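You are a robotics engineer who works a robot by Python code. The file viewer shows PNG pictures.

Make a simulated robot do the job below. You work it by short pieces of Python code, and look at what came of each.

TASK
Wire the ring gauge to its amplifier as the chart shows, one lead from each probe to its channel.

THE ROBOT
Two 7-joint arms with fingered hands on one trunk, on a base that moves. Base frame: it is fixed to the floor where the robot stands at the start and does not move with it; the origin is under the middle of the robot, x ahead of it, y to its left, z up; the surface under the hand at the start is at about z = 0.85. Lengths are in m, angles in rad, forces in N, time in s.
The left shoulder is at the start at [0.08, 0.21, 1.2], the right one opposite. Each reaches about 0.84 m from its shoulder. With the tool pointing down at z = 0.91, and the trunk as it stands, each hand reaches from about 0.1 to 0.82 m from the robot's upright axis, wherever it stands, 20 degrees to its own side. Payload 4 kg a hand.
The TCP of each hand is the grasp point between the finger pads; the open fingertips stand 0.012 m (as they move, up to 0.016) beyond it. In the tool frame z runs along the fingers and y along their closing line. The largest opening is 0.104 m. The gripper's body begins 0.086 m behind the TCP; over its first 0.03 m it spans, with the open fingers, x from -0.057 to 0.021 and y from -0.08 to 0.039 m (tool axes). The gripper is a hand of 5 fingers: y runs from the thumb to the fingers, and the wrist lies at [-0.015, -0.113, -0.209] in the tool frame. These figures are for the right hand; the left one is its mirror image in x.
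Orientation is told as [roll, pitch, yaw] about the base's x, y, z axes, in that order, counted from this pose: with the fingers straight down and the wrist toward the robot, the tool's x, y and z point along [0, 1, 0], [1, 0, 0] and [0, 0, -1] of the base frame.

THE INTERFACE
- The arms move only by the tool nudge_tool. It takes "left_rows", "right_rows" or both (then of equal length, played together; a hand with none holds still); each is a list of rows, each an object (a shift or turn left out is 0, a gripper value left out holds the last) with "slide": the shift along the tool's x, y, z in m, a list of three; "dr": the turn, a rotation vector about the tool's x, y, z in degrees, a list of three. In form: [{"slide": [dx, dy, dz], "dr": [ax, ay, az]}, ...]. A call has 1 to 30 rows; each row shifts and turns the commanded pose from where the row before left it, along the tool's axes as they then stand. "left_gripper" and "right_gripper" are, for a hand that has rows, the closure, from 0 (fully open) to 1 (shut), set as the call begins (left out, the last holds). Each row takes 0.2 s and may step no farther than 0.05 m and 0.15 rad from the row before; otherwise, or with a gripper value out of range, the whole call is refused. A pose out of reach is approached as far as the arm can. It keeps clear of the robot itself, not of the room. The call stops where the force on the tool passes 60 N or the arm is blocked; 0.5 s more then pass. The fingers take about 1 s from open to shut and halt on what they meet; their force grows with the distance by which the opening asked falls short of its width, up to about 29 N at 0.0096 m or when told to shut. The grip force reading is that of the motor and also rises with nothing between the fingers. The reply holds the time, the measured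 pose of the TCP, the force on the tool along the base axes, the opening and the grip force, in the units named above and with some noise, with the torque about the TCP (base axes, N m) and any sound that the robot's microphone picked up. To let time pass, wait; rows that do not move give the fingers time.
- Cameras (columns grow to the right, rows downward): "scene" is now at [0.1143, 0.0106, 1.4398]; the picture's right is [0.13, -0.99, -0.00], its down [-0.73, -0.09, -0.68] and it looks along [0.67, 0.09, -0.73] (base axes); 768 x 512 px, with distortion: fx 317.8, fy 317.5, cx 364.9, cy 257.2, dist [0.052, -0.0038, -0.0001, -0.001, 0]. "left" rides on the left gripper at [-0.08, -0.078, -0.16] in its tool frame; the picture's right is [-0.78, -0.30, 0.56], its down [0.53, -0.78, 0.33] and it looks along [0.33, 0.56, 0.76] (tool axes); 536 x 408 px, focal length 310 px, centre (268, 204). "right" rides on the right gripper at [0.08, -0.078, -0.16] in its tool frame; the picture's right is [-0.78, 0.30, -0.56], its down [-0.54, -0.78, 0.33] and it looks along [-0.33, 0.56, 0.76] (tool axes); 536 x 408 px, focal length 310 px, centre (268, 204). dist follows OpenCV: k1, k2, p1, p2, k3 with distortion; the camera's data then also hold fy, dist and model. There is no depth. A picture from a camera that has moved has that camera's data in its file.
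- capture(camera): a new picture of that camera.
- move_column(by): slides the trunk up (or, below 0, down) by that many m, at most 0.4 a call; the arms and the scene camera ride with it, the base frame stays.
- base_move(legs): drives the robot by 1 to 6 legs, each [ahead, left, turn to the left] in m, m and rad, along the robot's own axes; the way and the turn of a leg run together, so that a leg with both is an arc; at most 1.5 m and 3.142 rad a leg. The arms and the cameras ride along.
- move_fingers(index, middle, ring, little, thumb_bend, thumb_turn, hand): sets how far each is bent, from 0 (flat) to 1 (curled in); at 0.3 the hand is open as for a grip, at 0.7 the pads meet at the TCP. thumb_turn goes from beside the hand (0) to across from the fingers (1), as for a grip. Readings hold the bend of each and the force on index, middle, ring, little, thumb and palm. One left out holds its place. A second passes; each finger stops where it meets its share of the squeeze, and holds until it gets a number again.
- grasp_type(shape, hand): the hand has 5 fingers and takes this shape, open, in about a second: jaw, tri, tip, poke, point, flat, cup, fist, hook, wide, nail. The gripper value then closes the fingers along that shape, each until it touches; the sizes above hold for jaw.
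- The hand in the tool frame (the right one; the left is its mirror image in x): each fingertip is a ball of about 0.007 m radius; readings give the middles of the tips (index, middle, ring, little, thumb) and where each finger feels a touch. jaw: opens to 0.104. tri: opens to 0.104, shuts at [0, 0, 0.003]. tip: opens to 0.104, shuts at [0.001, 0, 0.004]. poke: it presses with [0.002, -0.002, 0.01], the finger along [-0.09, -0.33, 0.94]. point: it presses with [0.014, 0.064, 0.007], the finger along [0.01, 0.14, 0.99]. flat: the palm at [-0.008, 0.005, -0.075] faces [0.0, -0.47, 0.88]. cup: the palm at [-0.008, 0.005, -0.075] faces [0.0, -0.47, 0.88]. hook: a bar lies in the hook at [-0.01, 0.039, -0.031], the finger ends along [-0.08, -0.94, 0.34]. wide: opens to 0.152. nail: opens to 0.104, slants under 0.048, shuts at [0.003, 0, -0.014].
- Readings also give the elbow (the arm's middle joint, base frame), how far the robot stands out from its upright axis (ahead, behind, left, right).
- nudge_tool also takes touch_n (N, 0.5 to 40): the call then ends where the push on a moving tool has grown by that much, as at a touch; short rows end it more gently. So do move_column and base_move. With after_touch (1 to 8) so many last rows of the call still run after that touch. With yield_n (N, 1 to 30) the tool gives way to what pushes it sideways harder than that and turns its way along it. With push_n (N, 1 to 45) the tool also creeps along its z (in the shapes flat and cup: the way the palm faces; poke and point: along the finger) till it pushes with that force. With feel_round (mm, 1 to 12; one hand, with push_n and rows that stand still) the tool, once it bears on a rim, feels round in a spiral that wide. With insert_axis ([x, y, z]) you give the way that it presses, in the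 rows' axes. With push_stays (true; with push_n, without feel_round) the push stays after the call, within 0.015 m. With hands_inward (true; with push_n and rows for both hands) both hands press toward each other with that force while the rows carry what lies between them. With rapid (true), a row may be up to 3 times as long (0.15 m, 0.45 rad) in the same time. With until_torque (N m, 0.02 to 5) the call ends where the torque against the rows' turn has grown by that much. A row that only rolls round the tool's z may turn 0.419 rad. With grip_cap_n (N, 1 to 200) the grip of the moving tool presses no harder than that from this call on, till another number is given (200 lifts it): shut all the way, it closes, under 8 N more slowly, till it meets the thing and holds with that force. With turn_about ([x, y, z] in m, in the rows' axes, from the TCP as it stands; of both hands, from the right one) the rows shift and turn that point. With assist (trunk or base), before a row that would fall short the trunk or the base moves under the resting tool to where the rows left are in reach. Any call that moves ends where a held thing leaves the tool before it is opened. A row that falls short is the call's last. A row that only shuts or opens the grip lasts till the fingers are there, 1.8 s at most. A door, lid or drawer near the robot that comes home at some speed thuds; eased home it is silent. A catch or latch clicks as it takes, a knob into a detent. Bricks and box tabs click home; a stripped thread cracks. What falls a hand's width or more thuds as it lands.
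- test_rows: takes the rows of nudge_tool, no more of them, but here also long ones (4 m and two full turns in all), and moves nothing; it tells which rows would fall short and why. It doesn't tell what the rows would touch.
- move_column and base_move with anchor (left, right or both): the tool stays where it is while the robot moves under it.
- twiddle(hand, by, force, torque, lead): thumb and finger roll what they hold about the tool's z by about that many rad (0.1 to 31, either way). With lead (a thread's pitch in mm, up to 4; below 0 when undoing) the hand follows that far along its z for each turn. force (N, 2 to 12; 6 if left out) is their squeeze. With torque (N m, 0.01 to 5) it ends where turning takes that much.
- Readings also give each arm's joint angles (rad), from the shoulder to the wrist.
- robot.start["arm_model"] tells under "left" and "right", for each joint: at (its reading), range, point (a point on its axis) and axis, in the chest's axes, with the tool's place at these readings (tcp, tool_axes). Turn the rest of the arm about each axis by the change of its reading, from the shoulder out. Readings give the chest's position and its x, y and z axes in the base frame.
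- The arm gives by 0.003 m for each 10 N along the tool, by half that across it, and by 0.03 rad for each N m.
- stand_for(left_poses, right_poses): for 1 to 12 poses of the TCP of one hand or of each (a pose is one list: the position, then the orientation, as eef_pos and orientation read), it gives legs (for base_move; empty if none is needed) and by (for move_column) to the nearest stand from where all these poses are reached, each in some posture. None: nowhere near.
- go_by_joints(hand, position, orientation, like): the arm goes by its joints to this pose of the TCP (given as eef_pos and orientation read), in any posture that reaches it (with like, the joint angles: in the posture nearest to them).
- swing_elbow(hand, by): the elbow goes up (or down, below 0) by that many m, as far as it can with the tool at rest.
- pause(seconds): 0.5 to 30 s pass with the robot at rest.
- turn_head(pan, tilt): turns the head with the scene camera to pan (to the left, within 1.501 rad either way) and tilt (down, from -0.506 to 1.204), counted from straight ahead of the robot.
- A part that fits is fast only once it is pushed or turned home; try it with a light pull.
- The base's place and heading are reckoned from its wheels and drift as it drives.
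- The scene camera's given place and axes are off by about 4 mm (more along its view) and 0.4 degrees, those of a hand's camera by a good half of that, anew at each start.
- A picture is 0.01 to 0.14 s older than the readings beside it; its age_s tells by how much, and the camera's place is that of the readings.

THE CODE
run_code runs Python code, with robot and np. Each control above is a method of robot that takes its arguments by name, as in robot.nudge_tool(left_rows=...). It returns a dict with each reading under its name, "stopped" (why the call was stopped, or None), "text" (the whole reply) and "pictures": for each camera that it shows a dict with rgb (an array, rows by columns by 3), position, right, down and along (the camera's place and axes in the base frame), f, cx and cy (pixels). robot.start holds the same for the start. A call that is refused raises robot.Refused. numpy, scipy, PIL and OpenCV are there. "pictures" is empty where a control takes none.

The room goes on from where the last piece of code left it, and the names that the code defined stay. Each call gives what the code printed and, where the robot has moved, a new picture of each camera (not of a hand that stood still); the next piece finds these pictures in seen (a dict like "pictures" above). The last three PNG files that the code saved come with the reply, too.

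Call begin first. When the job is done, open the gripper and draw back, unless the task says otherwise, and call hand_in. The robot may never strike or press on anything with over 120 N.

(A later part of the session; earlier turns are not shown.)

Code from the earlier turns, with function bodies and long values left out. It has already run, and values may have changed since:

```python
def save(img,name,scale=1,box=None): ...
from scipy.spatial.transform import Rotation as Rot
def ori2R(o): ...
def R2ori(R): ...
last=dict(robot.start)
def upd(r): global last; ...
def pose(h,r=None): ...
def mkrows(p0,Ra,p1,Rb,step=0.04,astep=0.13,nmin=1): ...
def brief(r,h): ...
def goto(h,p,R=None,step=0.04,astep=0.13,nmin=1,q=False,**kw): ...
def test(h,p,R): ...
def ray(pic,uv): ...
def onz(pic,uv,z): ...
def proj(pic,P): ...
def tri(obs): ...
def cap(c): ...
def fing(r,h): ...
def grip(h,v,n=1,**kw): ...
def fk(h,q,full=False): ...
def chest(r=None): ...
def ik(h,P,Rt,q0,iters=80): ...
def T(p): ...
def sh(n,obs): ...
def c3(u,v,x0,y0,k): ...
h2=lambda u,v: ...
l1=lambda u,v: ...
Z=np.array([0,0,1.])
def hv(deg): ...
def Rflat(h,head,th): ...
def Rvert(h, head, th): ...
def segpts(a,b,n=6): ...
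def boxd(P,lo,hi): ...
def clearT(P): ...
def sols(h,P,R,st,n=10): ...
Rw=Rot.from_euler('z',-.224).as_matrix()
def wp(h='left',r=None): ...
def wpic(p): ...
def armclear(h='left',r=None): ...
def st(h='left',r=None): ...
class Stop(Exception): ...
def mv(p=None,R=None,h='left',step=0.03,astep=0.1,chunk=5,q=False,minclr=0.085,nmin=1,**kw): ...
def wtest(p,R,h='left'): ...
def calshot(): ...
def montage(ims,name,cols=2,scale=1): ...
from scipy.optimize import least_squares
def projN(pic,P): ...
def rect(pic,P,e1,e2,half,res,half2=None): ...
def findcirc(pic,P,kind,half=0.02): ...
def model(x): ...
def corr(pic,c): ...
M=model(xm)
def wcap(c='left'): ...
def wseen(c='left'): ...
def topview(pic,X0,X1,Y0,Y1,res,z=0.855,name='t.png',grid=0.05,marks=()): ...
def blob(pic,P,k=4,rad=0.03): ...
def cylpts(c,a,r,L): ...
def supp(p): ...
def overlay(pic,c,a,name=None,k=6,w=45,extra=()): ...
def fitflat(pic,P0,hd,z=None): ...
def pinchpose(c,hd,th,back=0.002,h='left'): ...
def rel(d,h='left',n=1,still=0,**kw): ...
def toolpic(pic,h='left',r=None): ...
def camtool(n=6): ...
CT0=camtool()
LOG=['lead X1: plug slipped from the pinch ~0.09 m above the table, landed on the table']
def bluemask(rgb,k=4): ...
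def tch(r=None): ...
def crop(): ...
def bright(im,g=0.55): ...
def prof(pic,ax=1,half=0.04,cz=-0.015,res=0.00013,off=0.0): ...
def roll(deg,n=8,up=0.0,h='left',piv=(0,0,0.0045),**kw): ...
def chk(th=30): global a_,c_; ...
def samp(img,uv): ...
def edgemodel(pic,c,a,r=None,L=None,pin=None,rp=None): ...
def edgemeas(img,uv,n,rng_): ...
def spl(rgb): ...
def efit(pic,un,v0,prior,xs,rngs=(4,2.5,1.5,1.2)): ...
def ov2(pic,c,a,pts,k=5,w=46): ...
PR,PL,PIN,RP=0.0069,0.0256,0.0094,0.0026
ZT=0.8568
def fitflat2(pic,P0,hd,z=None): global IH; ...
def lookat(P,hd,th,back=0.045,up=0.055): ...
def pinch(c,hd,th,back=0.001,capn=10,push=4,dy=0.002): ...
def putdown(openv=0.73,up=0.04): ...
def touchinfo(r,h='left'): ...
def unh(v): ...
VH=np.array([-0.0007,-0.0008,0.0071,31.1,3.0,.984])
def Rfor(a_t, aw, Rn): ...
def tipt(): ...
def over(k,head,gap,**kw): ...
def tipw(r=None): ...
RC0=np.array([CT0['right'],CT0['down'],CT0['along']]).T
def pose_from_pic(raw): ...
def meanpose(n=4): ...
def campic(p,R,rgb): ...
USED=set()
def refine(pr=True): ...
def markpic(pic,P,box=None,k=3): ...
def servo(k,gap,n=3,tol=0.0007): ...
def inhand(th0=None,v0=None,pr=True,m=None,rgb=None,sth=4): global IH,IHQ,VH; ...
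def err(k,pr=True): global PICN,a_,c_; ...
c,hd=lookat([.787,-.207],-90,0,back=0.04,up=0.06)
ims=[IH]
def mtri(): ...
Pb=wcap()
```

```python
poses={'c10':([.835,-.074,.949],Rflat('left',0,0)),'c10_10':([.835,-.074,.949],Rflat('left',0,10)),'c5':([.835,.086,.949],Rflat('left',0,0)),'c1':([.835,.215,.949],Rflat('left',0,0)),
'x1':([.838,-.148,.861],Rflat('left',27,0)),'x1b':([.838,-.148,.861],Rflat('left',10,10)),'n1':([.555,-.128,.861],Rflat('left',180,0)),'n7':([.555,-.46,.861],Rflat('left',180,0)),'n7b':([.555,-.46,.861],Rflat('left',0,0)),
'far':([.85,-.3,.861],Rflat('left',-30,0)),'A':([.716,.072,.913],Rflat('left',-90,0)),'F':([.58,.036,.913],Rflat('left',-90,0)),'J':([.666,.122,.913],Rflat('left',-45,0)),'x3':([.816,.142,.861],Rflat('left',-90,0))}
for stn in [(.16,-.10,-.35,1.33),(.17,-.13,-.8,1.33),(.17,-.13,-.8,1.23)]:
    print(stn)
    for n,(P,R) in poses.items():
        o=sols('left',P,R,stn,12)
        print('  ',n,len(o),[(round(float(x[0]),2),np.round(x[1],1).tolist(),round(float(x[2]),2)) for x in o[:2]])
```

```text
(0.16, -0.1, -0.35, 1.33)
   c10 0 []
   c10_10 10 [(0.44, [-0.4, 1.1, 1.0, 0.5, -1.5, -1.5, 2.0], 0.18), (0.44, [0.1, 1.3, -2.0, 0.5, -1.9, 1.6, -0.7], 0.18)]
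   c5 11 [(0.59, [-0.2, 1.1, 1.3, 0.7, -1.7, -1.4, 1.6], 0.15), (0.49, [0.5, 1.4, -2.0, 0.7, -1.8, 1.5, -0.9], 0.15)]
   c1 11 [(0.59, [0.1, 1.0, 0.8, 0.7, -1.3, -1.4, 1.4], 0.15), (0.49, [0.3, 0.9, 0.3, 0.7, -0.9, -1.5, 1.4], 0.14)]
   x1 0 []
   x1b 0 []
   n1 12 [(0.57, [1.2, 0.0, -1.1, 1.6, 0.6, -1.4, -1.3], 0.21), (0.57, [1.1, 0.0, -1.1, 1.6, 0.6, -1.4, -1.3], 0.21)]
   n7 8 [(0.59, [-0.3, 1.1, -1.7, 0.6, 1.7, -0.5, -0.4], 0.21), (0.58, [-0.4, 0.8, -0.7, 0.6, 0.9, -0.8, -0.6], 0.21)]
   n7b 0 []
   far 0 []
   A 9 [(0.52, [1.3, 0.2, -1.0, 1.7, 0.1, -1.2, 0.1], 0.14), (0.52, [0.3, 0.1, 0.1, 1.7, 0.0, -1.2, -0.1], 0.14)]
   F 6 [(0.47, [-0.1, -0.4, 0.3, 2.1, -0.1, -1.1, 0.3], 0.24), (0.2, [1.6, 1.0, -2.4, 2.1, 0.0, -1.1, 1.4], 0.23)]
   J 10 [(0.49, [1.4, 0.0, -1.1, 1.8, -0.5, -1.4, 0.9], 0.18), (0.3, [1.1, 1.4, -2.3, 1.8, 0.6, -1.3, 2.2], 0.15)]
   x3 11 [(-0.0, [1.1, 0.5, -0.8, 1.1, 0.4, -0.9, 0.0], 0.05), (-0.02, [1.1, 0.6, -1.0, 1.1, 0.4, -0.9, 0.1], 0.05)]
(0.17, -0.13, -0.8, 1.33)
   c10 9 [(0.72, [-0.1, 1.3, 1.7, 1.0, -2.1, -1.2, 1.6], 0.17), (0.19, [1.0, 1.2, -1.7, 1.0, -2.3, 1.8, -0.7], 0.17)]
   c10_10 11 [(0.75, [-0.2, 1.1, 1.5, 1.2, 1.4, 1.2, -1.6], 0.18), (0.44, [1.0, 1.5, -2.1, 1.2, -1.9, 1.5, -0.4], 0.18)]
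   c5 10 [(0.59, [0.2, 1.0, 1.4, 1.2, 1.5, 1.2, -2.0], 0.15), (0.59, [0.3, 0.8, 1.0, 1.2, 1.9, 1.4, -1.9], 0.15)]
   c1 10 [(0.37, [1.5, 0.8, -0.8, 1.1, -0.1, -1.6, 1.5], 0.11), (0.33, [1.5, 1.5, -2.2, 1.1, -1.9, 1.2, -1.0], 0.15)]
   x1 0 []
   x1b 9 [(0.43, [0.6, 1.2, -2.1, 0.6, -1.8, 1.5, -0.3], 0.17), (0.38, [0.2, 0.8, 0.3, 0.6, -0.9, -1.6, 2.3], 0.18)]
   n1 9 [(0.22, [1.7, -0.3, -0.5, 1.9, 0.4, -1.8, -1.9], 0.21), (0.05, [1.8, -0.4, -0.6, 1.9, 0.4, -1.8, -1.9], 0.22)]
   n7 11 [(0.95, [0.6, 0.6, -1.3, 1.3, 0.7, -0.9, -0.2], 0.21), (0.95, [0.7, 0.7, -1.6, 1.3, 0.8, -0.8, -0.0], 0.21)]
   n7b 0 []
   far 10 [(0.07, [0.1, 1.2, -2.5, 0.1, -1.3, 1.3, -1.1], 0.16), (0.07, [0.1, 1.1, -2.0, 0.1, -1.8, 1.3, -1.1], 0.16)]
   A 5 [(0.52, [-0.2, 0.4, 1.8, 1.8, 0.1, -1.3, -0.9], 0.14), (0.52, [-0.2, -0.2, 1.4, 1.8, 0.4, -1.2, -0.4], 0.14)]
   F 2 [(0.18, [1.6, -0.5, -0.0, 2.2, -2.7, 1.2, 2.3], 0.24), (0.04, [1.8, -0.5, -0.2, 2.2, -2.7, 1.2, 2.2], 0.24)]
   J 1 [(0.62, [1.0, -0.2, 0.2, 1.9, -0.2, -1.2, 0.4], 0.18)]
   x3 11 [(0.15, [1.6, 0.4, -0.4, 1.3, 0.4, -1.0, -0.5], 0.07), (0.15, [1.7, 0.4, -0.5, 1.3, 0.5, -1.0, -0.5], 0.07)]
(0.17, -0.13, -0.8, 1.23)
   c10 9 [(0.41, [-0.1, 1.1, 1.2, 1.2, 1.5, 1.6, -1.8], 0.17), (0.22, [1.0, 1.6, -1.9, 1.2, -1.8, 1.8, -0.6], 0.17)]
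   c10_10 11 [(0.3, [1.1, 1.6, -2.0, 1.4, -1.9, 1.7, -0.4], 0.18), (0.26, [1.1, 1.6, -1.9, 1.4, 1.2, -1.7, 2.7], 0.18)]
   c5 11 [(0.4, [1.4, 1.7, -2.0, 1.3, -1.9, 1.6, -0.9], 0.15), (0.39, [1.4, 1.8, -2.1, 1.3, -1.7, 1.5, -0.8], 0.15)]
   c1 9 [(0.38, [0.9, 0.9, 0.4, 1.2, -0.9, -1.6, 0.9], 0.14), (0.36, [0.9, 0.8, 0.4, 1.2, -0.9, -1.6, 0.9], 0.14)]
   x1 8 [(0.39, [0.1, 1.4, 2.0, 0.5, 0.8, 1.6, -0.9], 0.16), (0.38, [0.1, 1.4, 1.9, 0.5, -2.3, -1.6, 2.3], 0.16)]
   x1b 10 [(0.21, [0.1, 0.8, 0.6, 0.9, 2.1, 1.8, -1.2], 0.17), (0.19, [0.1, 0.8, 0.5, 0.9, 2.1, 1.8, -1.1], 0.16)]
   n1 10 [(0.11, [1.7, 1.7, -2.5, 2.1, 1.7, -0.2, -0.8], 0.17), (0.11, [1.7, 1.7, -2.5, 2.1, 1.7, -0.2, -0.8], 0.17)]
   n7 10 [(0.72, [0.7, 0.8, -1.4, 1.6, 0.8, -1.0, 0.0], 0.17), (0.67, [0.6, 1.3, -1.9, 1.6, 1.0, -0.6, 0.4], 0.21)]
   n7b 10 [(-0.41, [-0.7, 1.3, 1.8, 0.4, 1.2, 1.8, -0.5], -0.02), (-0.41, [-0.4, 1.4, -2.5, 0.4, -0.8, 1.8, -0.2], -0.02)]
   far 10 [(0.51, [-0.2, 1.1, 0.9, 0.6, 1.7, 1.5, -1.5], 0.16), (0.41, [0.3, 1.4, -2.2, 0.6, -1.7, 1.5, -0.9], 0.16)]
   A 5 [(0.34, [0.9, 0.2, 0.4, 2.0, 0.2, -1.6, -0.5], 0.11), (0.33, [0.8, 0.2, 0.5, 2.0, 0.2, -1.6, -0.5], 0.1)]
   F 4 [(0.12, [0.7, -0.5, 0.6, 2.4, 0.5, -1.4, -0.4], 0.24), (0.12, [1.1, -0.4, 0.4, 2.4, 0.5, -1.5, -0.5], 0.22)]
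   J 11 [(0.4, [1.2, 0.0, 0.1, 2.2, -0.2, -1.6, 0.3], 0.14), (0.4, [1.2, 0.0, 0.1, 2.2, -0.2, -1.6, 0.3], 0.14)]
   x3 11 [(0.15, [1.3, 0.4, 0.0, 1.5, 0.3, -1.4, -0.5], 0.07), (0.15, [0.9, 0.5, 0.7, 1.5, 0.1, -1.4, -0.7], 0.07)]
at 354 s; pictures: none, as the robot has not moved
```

```python
tw=np.zeros(3)
def wp(h='left',r=None):
    p,R=pose(h,r);return Rw@p+tw,Rw@R
def wpic(p):
    q=dict(p)
    for k in ['position','right','down','along']: q[k]=Rw@np.array(p[k])
    q['position']=q['position']+tw
    return q
def pose_from_pic(raw):
    Rc=Rw@np.array([raw['right'],raw['down'],raw['along']]).T;R=Rc@RC0.T
    return Rw@raw['position']+tw-R@CT0['position'],R
def wtest(p,R,h='left'):
    return test(h,Rw.T@(np.array(p)-tw),Rw.T@R)['text'].split('\n')[0]
def armclear(h='left',r=None):
    r=r or last;p,R=wp(h,r);c,Rc=chest(r);sg=1 if h=='left' else -1
    shp=Rw@(c+Rc@np.array([.076,.21*sg,0]))+tw;el=Rw@np.array(r[h+'_elbow'])+tw;wr=p+R@np.array([.015*sg,-.113,-.209])
    d,k=clearT(np.vstack([segpts(shp,el,8),segpts(el,wr,8)]));return round(float(d),3),k
def stand():
    x,y,hh=last['robot x, y, heading'];return np.r_[(Rw@[x,y,0]+tw)[:2],hh+np.arctan2(Rw[1,0],Rw[0,0]),last['chest position'][2]]
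def baseto(X,Y,H):
    s_=stand();d=Rot.from_euler('z',-s_[2]).as_matrix()@np.array([X-s_[0],Y-s_[1],0]);legs=[]
    if np.linalg.norm(d)>0.004: legs.append([d[0],d[1],0])
    if abs(H-s_[2])>0.01: legs.append([0,0,H-s_[2]])
    r=upd(robot.base_move(legs=legs));print(r['stopped'],stand())
def register(pics):
    global Rw,tw
    v=np.zeros(4)
    def tf(pic,v):
        Rz=Rot.from_euler('z',v[3]).as_matrix();c0=np.array([.72,.05,0]);q=dict(pic)
        for k in ['right','down','along']: q[k]=Rz@pic[k]
        q['position']=Rz@(pic['position']-c0)+c0+v[:3];return q
    for half in (0.021,0.014):
        ob=[]
        for pic in pics:
            for k,P in M.items():
                if k in USED: continue
                f=findcirc(tf(pic,v),P,'p' if isinstance(k,str) else 's',half)
                if f and f[1]>0.8: ob.append((pic,k,f[0]))
        so=least_squares(lambda v:np.concatenate([projN(tf(pic,v),M[k])-uv for pic,k,uv in ob]+[v[2:3]*2000]),v,loss='cauchy',x_scale=0.001);v=so.x
    print('register',len(ob),v,'res',np.median(np.abs(so.fun)))
    Rz=Rot.from_euler('z',v[3]).as_matrix();c0=np.array([.72,.05,0])
    tw=Rz@(tw-c0)+c0+v[:3];Rw=Rz@Rw
mv([.70,-0.02,1.06],Rflat('left',-70,10))
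r=upd(robot.move_column(by=0.04));print(stand())
baseto(.175,-.115,-.6)
upd(robot.turn_head(pan=0.62,tilt=1.0))
mv([.70,.04,1.03],Rflat('left',-70,10));P1=wcap()
mv([.68,.12,1.02],Rflat('left',-45,20));P2=wcap()
register([P1,P2]);st('right')
```

```text
l t 355.8 stop None p [ 0.7016 -0.0192  1.061 ] z [ 0.05 -0.16 -0.98] F [-0.6  0.2 -0.2] gap 0.0253 gf 0.0 clr (0.149, 'chart') el [0.48 0.2  1.07] q [ 0.92  0.81 -1.09  2.04  0.31 -1.88  1.16]
[ 0.1622 -0.099  -0.349   1.3249]
None [ 0.173  -0.1166 -0.597   1.3241]
l t 362.9 stop None p [0.701  0.0397 1.0277] z [ 0.06 -0.17 -0.98] F [0.2 0.1 0.2] gap 0.0253 gf 0.1 clr (0.215, 'table') el [0.36 0.06 1.03] q [ 1.88  0.18 -1.19  2.2   0.11 -1.59  0.41]
l t 364.8 stop None p [0.6774 0.1182 1.0232] z [ 0.24 -0.24 -0.94] F [ 0.3 -0.5 -0.8] gap 0.0253 gf 0.1 clr (0.199, 'chart') el [ 0.33 -0.02  1.03] q [ 1.76 -0.08 -0.68  2.24  0.04 -1.46  0.41]
register 24 [-0.0003  0.0019 -0.      0.0042] res 0.3446703177143604
r t 364.8 stop None p [ 0.2402 -0.4226  0.8134] z [ 0.  0. -1.] F [-1.5  0.   0.4] gap 0.024 gf 0.1 clr (0.183, 'wall') el [-0.07 -0.19  1.15] q [ 0.04 -0.87  0.08  1.95  0.26 -0.45 -0.27]
at 365 s; pictures: scene, right, left
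```

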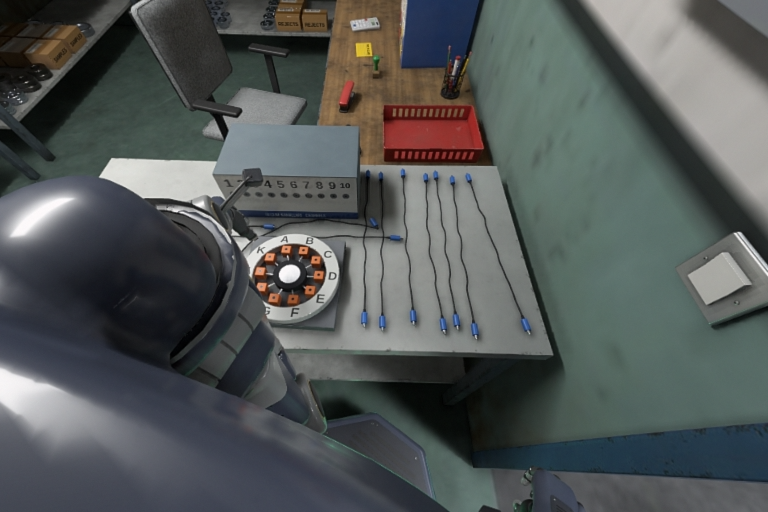

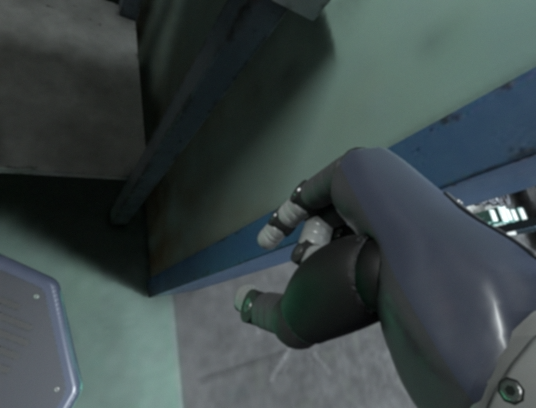

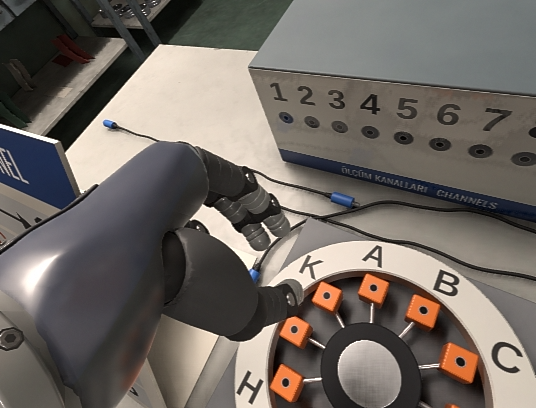

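```python
upd(robot.grasp_type(shape='tip',hand='left'));grip('left',0.79,n=2)
mv([.76,-.10,1.0],Rflat('left',-40,15))
print(wtest([.838,-.148,.861],Rflat('left',15,12)))
mv([.79,-.16,.96],Rflat('left',10,12))
c,hd=lookat([.838,-.148],15,12);st();save(IH,'a.png')
topview(wcap(),.76,.90,-.22,-.08,0.0002,z=ZT,name='b.png',grid=0.02);
```

```text
l t 371.2 stop None p [ 0.7595 -0.1029  1.0005] z [ 0.2  -0.17 -0.97] F [ 0.1 -0.2  0.7] gap 0.0219 gf 0.0 clr (0.196, 'table') el [0.47 0.06 1.05] q [ 0.82  0.42 -0.93  1.82 -0.32 -1.82  1.54]
every row is in reach
l t 374.5 stop None p [ 0.7895 -0.1607  0.9587] z [ 0.21  0.04 -0.98] F [-0.2  0.6  0. ] gap 0.0219 gf 0.1 clr (0.246, 'amp') el [ 0.51 -0.11  1.1 ] q [-0.09  0.77  0.07  0.96 -0.69 -2.01  2.24]
flat [ 0.8347 -0.1473  0.8568] hd 26.9 (42, 0.32)
l t 375.3 stop None p [ 0.7924 -0.1499  0.9132] z [ 0.2   0.06 -0.98] F [ 0.7 -0.7 -0.7] gap 0.0219 gf 0.1 clr (0.214, 'amp') el [ 0.51 -0.11  1.09] q [-0.07  0.78  0.12  0.79 -0.67 -1.92  2.38]
at 375 s; pictures: scene, left, a.png, b.png
```

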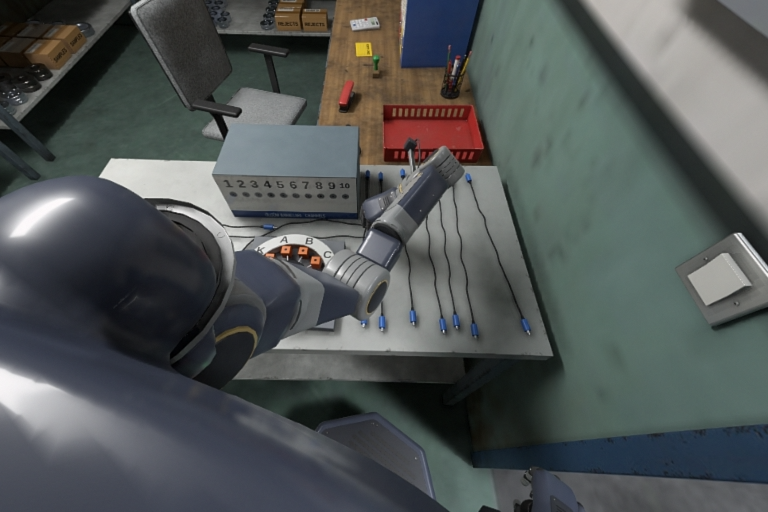

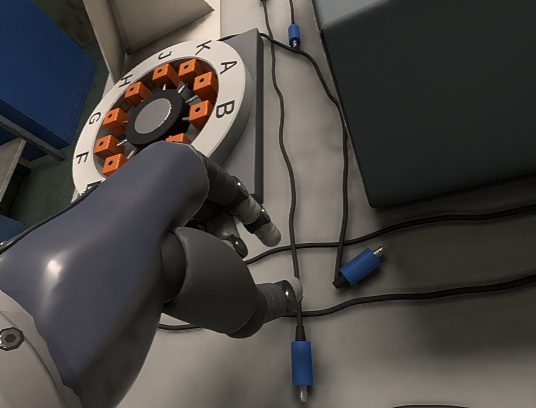

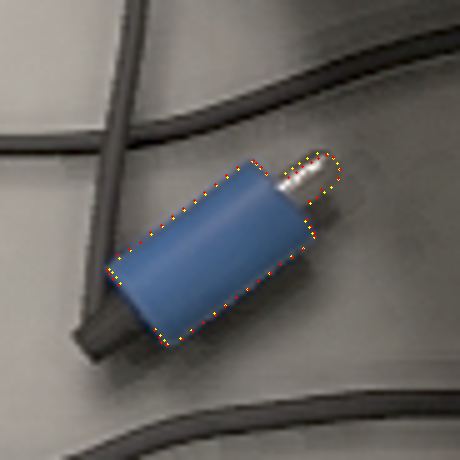

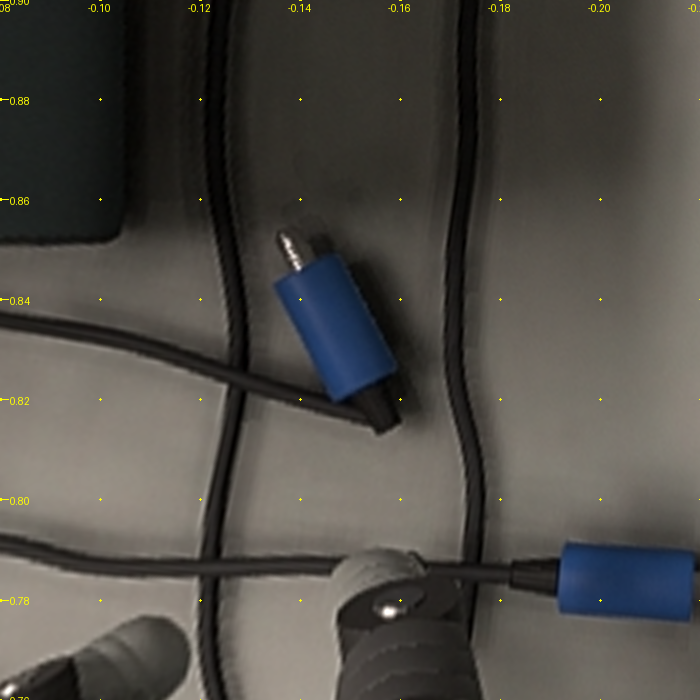

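```python
grip('left',0.82,n=2);fing(last,'left')
print(wtest(*pinchpose(c,15,6,back=-0.002)))
pinch(c,15,6,back=-0.002,capn=10,push=5,dy=0.0);ims=[]
TH0=6
r=rel([0,0,.016],n=3,still=2);tch();st()
save(bright(crop()),'a.png',6)
```

```text
tip gap 0.0182 bend [0.63, 0.93, 0.95, 0.96, 0.63, 1.0] ff [0.0, 0.1, 0.0, 0.1, 0.0, 0.0] 
   tips [[-0.0005, 0.0163, 0.0032], [0.008, -0.0038, -0.0469], [0.0248, -0.0068, -0.0552], [0.036, -0.0083, -0.0624], [0.0002, -0.0169, 0.003]]
every row is in reach
  pp [ 0.834  -0.1481  0.8607] F [ 0.9 -0.1  2.2] ff [0.0, 0.0, 0.1, 0.1, 0.0, 0.1] touch [] stopped in row 4 (left hand): the force on the tool changed by as much as was asked; the c
  pp [ 0.8342 -0.1476  0.8605] F [ 0.3 -1.   4.5] ff [0.0, 0.0, 0.1, 0.1, 0.0, 0.1] touch [] 
  pp [ 0.8345 -0.148   0.8579] F [ 0.4 -0.9  3.6] ff [8.4, 0.0, 0.0, 0.0, 11.2, 0.0] touch [(0, [-0.0015, 0.0071, 0.0046]), (4, [0.0021, -0.0086, 0.0054])] 
  t 383.1 gap 0.0112 ff [7.9, 0.1, 0.0, 0.0, 8.0, 0.0] touch [(0, [-0.0007, 0.007, 0.0041]), (4, [0.0006, -0.0072, 0.0028])] tips [-0.0013, 0.0106, 0.0041] [-0.0001, -0.0131, 0.0033] F [ 0.3  0.3 -0.1]
l t 383.1 stop None p [ 0.8344 -0.1465  0.875 ] z [ 0.1   0.03 -0.99] F [ 0.2 -0.  -0.3] gap 0.0112 gf 10.0 clr (0.172, 'amp') el [ 0.57 -0.12  1.16] q [ 0.04  1.06  0.14  0.18 -0.64 -1.65  2.46]
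at 383 s; pictures: scene, left, a.png
```

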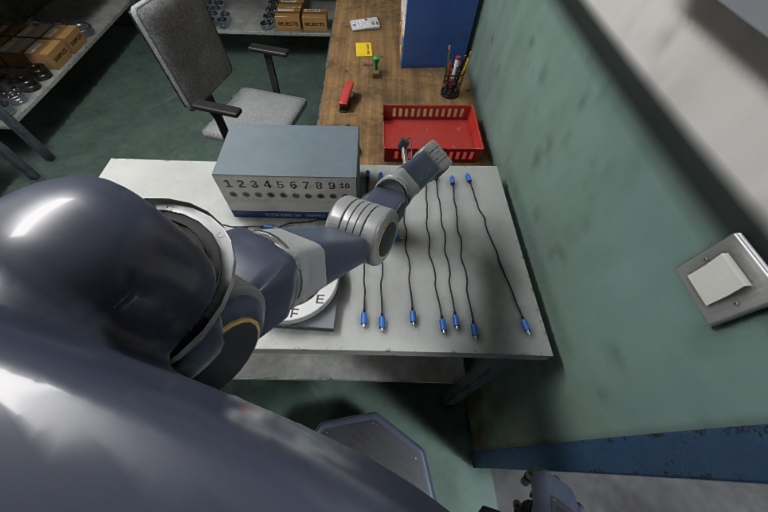

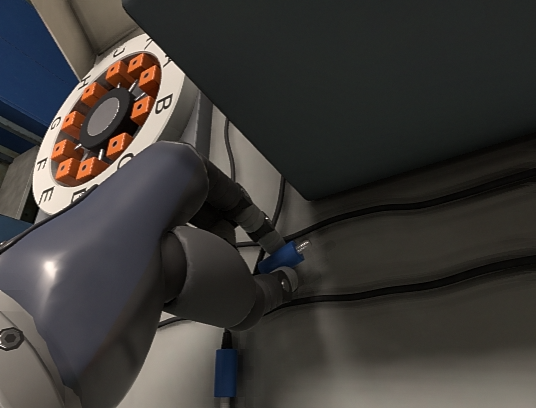

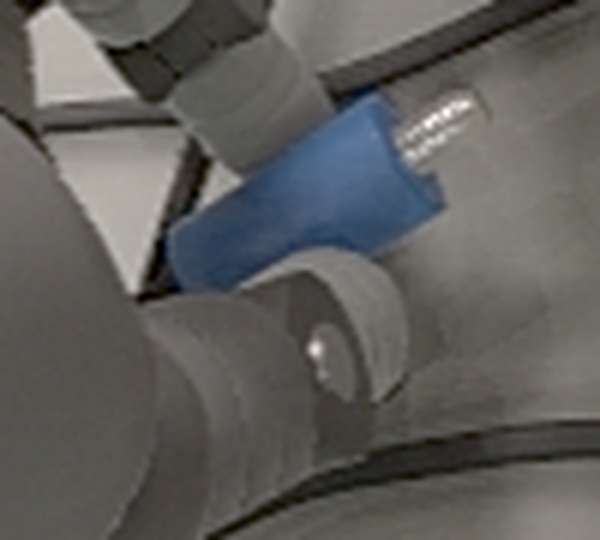

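```python
mv([.80,-.18,.885],step=0.015,q=True)
mv([.715,-.205,.885],Rflat('left',-45,4),step=0.015,astep=0.08);tch()
putdown(0.78,0.05)
upd(robot.grasp_type(shape='tri',hand='left'));grip('left',0.77,n=2)
c,hd=lookat([.715,-.205],-40,0,back=0.04,up=0.06);save(IH,'a.png')
topview(wcap(),.65,.80,-.28,-.12,0.0003,z=ZT,name='b.png',grid=0.02);
```

```text
l t 388.9 stop None p [ 0.714  -0.2061  0.8851] z [ 0.05 -0.05 -1.  ] F [ 0.8 -0.3 -0.4] gap 0.01 gf 10.0 clr (0.195, 'table') el [ 0.42 -0.04  1.04] q [-0.17  0.33 -0.1   1.37 -0.62 -1.66  1.6 ]
  t 388.9 gap 0.01 ff [8.5, 0.1, 0.0, 0.0, 8.5, 0.1] touch [(0, [-0.001, 0.007, 0.0044]), (4, [-0.0005, -0.0063, 0.0041])] tips [-0.0013, 0.0106, 0.0041] [-0.0005, -0.0126, 0.0031] F [ 0.8 -0.3 -0.4]
  pp [ 0.7143 -0.2062  0.8597] F [ 0.3 -0.6 -0.1] ff [8.4, 0.0, 0.1, 0.1, 8.7, 0.0] touch [(0, [-0.0014, 0.0064, 0.0043]), (4, [0.0002, -0.0073, 0.0043])] stopped in row 9 (left hand): the force on the tool changed by as much as was asked; the c
flat [ 0.7132 -0.2071  0.8568] hd -39.6 (52, 0.15)
at 398 s; pictures: scene, left, a.png, b.png
```

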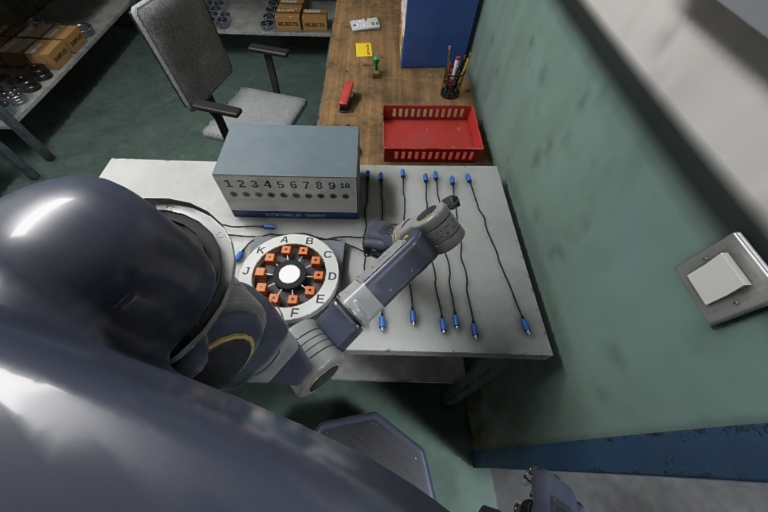

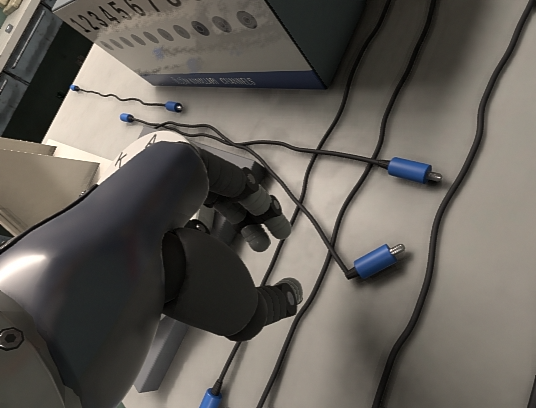

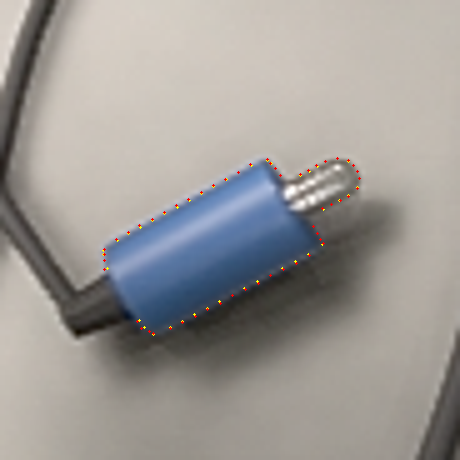

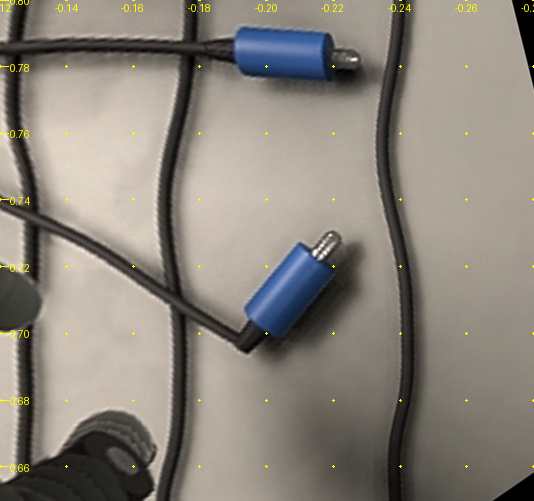

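```python
pinch(c,hd,0,back=0.0015,capn=10,push=5,dy=0.002);TH0=-2
r=rel([0,0,.016],n=3,still=1);r=grip('left',1.0,n=3,grip_cap_n=16);tch()
c_,a_=inhand(m=mtri());save(IH,'a.png')
```

```text
pp [ 0.712  -0.2018  0.8585] F [0.3 0.3 0.9] ff [0.1, 0.1, 0.0, 0.0, 0.0, 0.0] touch [] stopped in row 5 (left hand): the force on the tool changed by as much as was asked; the c
  pp [ 0.7114 -0.2021  0.8581] F [-0.1 -0.2  4.1] ff [0.1, 0.0, 0.0, 0.1, 4.0, 0.0] touch [(4, [-0.0022, -0.0232, 0.012])] 
  pp [ 0.7093 -0.2041  0.8588] F [-0.9 -1.4  5.8] ff [1.3, 1.2, 0.0, 0.1, 6.2, 0.0] touch [(0, [-0.0095, 0.004, 0.0046]), (1, [0.0071, 0.0047, 0.0051]), (4, [-0.0021, -0.0163, 0.0102])] 
  t 405.0 gap 0.0078 ff [5.2, 6.2, 0.0, 0.1, 10.8, 0.0] touch [(0, [-0.0075, 0.0047, 0.0042]), (1, [0.0076, 0.0069, 0.0043]), (4, [0.0002, -0.0073, 0.0041])] tips [-0.0087, 0.01, 0.0035] [0.0001, -0.0129, 0.0028] F [-0.  -0.2 -0. ]
inhand c [-0.0051 -0.0026  0.0055] th 4.0 ay -3.3 k 0.984 ahead 0.0053 lat [ 0.0001 -0.0014  0.0006] (40, 0.14) tip [-0.0272 -0.0039  0.007 ]
at 405 s; pictures: scene, left, a.png
```

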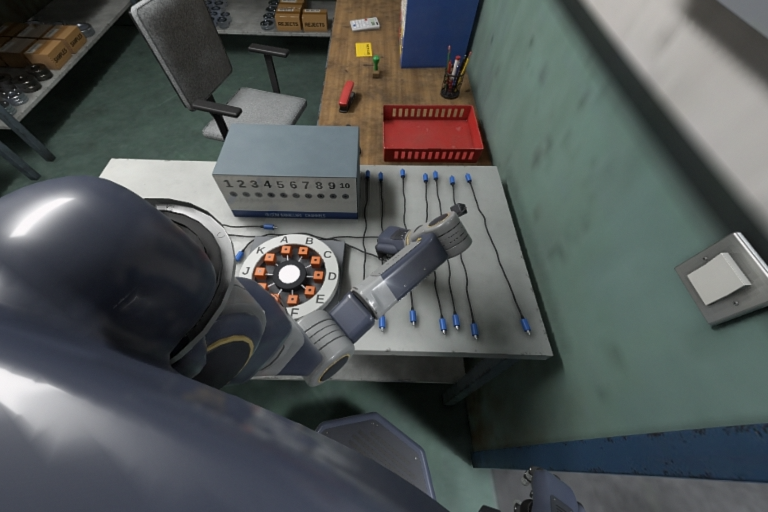

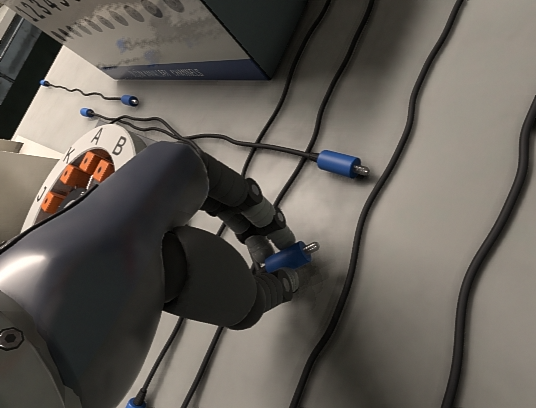

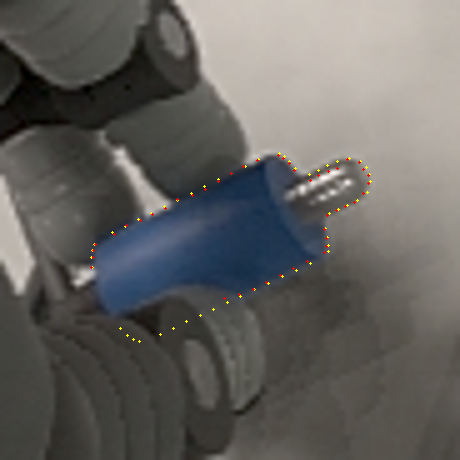

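```python
def fine(p,R=None,tol=0.0008,n=2):
    for i in range(n):
        pc,Rc=wp();Rt=Rc if R is None else R
        if np.linalg.norm(pc-p)<tol and Rot.from_matrix(Rc.T@Rt).magnitude()<0.008: break
        upd(robot.nudge_tool(left_rows=mkrows(pc,Rc,p,Rt,0.02,0.1)+[{}]))
mv([.72,-.12,1.0],Rflat('left',-45,20),step=0.025);tch()
mv([.72,0.0,1.14],Rflat('left',-45,45),step=0.025);tch()
r=upd(robot.move_column(by=0.125));st();tch()
mv([.74,0.13,1.35],Rflat('left',-45,55),step=0.02);tch()
```

```text
l t 407.6 stop None p [ 0.7198 -0.1194  0.9991] z [ 0.24 -0.25 -0.94] F [ 0.7 -0.5 -0.5] gap 0.0078 gf 11.6 clr (0.202, 'table') el [0.37 0.01 1.02] q [-0.02  0.11  0.01  1.98 -0.57 -1.61  1.34]
  t 407.6 gap 0.0078 ff [5.1, 6.1, 0.1, 0.0, 10.8, 0.1] touch [(0, [-0.0079, 0.0051, 0.0043]), (1, [0.0069, 0.006, 0.0047]), (4, [0.001, -0.0078, 0.0041])] tips [-0.0087, 0.01, 0.0035] [0.0001, -0.0129, 0.0028] F [ 0.7 -0.5 -0.5]
l t 410.7 stop None p [0.7221 0.0021 1.1383] z [ 0.49 -0.5  -0.71] F [-0.7  0.4 -0.4] gap 0.0078 gf 11.4 clr (0.203, 'table') el [0.37 0.   1.03] q [ 0.36  0.11  0.37  2.41  0.06 -1.55  0.93]
  t 410.7 gap 0.0078 ff [5.1, 6.1, 0.0, 0.1, 10.6, 0.0] touch [(0, [-0.0076, 0.0049, 0.0044]), (1, [0.007, 0.0058, 0.0029]), (4, [0.0003, -0.0071, 0.0038])] tips [-0.0087, 0.01, 0.0035] [0.0001, -0.0129, 0.0028] F [-0.7  0.4 -0.4]
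l t 412.8 stop None p [0.7199 0.0008 1.2646] z [ 0.5  -0.5  -0.71] F [ 0.5 -0.3  0.3] gap 0.0072 gf 11.7 clr (0.32, 'table') el [0.37 0.   1.15] q [ 0.36  0.1   0.36  2.41  0.06 -1.55  0.94]
  t 412.8 gap 0.0072 ff [4.7, 6.2, 0.0, 0.0, 10.1, 0.0] touch [(0, [-0.0076, 0.0046, 0.0051]), (1, [0.0066, 0.0057, 0.0045]), (4, [0.0006, -0.0076, 0.0037])] tips [-0.0088, 0.0102, 0.0042] [0.0001, -0.0129, 0.0028] F [ 0.5 -0.3  0.3]
l t 416.0 stop None p [0.7387 0.1311 1.3514] z [ 0.58 -0.58 -0.58] F [-0.7 -0.5 -0.8] gap 0.0072 gf 11.2 clr (0.243, 'chart') el [0.52 0.04 1.2 ] q [ 0.82  0.62  0.62  2.19  0.48 -1.92  0.6 ]
  t 416.0 gap 0.0072 ff [4.5, 5.8, 0.0, 0.0, 9.9, 0.0] touch [(0, [-0.0083, 0.0051, 0.0051]), (1, [0.0069, 0.0059, 0.0045]), (4, [0.0001, -0.0089, 0.0044])] tips [-0.0088, 0.0102, 0.0042] [0.0001, -0.0129, 0.0028] F [-0.7 -0.5 -0.8]
at 416 s; pictures: scene, right, left
```

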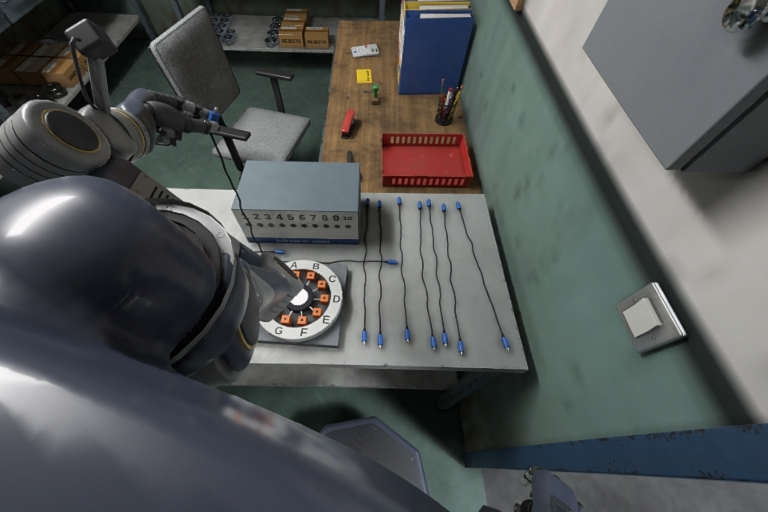

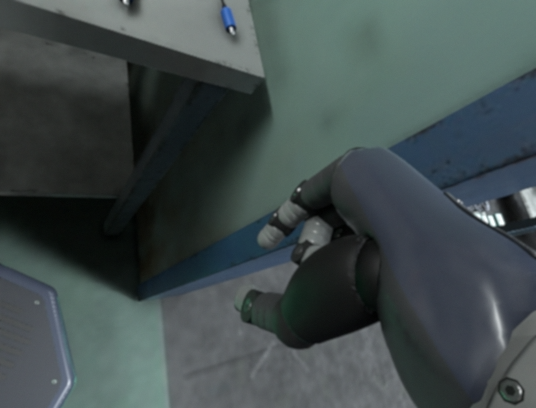

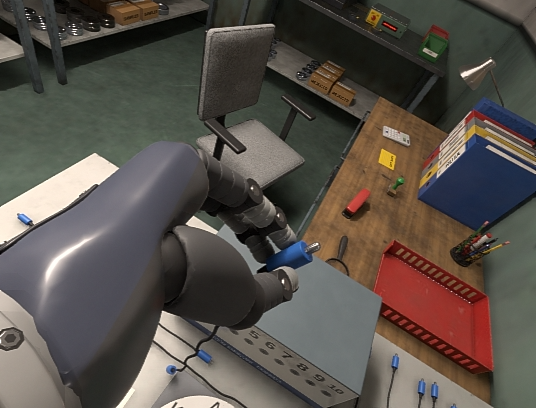

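```python
mv([.74,0.13,1.40],Rflat('left',-45,60),step=0.02,q=True)
mv([.66,-.215,1.40],Rflat('left',-45,60),step=0.015,chunk=30);tch()
mv([.66,-.215,1.365],step=0.01,q=True)
upd(robot.pause(seconds=2));tch()
```

```text
l t 420.1 stop stopped in row 1 (left hand): the held thing left the tool; the commanded pose is now the measured one p [0.739  0.1311 1.3517] z [ 0.58 -0.58 -0.58] F [ 0.7 -1.4  0.4] gap 0.0 gf 16.0 clr (0.241, 'chart') el [0.52 0.04 1.2 ] q [ 0.82  0.62  0.62  2.19  0.48 -1.92  0.6 ]
Traceback (most recent call last):
  File "code60", line 2, in <module>
    mv([.74,0.13,1.40],Rflat('left',-45,60),step=0.02,q=True)
    ~~^^^^^^^^^^^^^^^^^^^^^^^^^^^^^^^^^^^^^^^^^^^^^^^^^^^^^^^
  File "code13", line 36, in mv
    raise Stop(r['stopped'])
Stop: stopped in row 1 (left hand): the held thing left the tool; the commanded pose is now the measured one
at 420 s; pictures: scene, left
```

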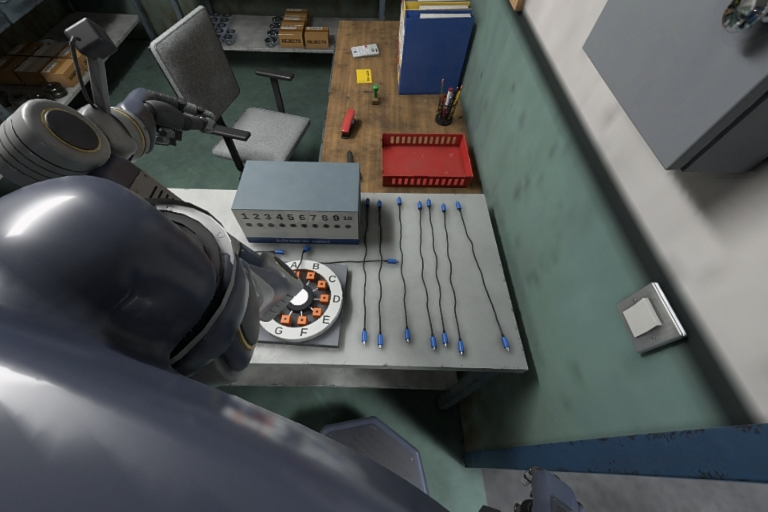

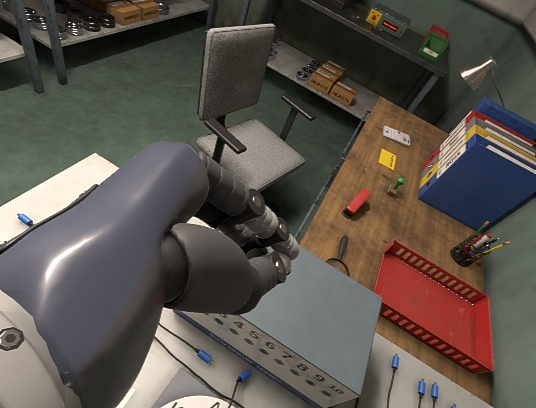

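```python
LOG.append('lead X1: slipped from the tri grip while hanging, fell ~0.5 m onto the gauge/table')
grip('left',0.76,grip_cap_n=10)
mv([.72,0.05,1.2],Rflat('left',-55,30))
r=upd(robot.move_column(by=-0.10))
mv([.66,0.14,1.09],Rflat('left',-50,10))
Pb=wcap();topview(Pb,.50,.90,-.15,0.35,0.0005,z=0.875,name='a.png');
```

```text
l t 423.7 stop None p [0.7192 0.0495 1.1998] z [ 0.29 -0.41 -0.87] F [0.4 0.4 0.3] gap 0.0249 gf 0.0 clr (0.297, 'chart') el [0.37 0.   1.15] q [ 0.53  0.11  0.41  2.25  0.2  -1.57  0.51]
l t 426.6 stop None p [0.6591 0.1417 1.0886] z [ 0.11 -0.14 -0.98] F [ 0.6  1.4 -0.2] gap 0.0249 gf 0.0 clr (0.221, 'table') el [0.39 0.01 1.05] q [ 0.65  0.16  0.46  2.29 -0.03 -1.77  0.2 ]
at 427 s; pictures: scene, right, left, a.png
```

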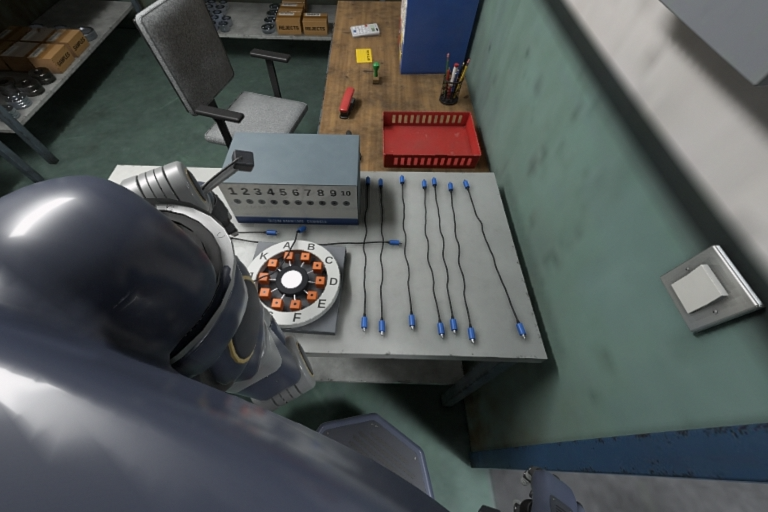

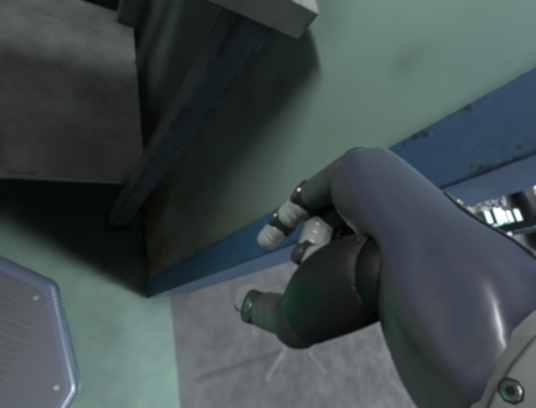

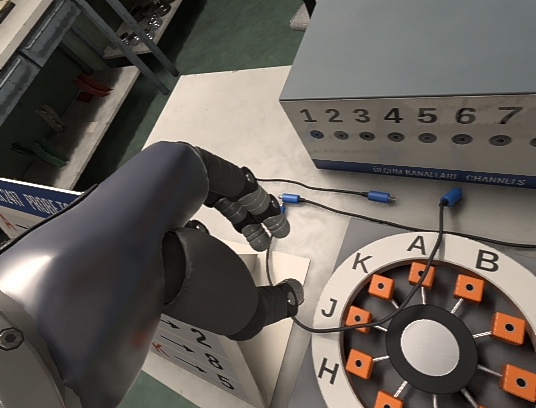

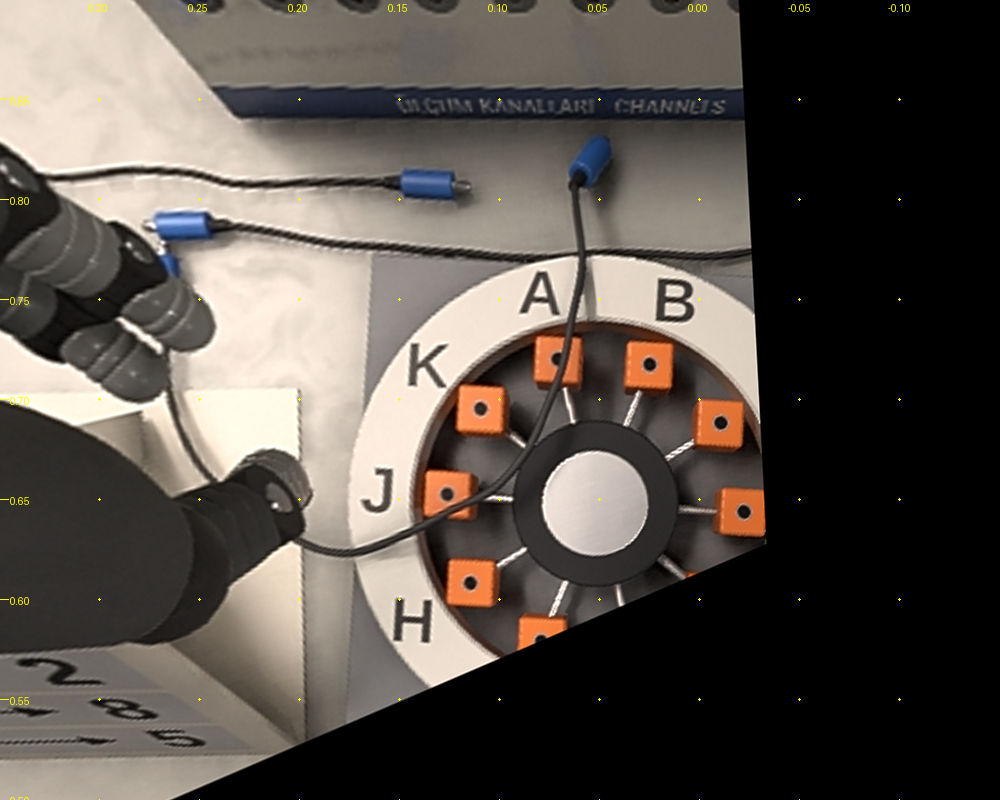

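```python
mv([.76,0.11,1.0],Rflat('left',-45,10));P1=wcap()
mv([.77,0.05,0.975],Rflat('left',-10,10));P2=wcap()
def un5(v): 
    e=np.radians(v[4]);return np.array(v[:3]),hv(v[3])*np.cos(e)-Z*np.sin(e)
def fit3d(pics,P0,hd0,el0):
    bs=[supp(blob(p,np.array(P0),rad=0.022)) for p in pics]
    f=lambda v:np.concatenate([supp(projN(p,cylpts(*un5(v),PR-.0003,PL-.0006)))-b for p,b in zip(pics,bs)])
    so=min([least_squares(f,np.r_[P0,hd0+d,el0],loss='soft_l1',x_scale=[.001]*3+[2,2]) for d in (-30,0,30)],key=lambda s:s.cost)
    v=so.x;ims=[]
    imgs=[spl(p['rgb']) for p in pics]
    for rg in (2.5,1.5):
        T_=[]
        for p,img in zip(pics,imgs):
            uv,n=edgemodel(p,*un5(v));off,wt=edgemeas(img,uv,n,rg);T_.append((uv+off[:,None]*n,n,wt))
        g=lambda v:np.concatenate([((edgemodel(p,*un5(v))[0]-t)*n).sum(1)*wt/0.5 for p,(t,n,wt) in zip(pics,T_)])
        v=least_squares(g,v,loss='cauchy',x_scale=[.001]*3+[2,2]).x
    c,a=un5(v);print('3d',v,'tip',c+a*(PL/2+PIN),'tail',c-a*0.023)
    montage([ov2(p,c,a,t[0][t[2]>0]) for p,t in zip(pics,T_)],'a.png',len(pics))
    return v
v3=fit3d([P1,P2],[.825,.055,.868],-25,40)
```

```text
l t 428.2 stop None p [0.762  0.1094 1.0008] z [ 0.12 -0.12 -0.98] F [-0.2  0.7 -0.3] gap 0.0249 gf 0.1 clr (0.174, 'chart') el [0.39 0.   1.06] q [ 0.48  0.17  0.33  1.87 -0.26 -1.39  0.58]
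l t 430.5 stop None p [0.7698 0.0508 0.9758] z [ 0.17 -0.03 -0.99] F [0.4 0.1 0.2] gap 0.0249 gf 0.1 clr (0.214, 'table') el [ 0.43 -0.02  1.06] q [ 0.23  0.3   0.22  1.61 -0.71 -1.68  1.43]
3d [  0.8262   0.0558   0.8616 -26.4629  30.1153] tip [0.8434 0.0473 0.8505] tail [0.8084 0.0647 0.8732]
at 431 s; pictures: scene, left, a.png
```

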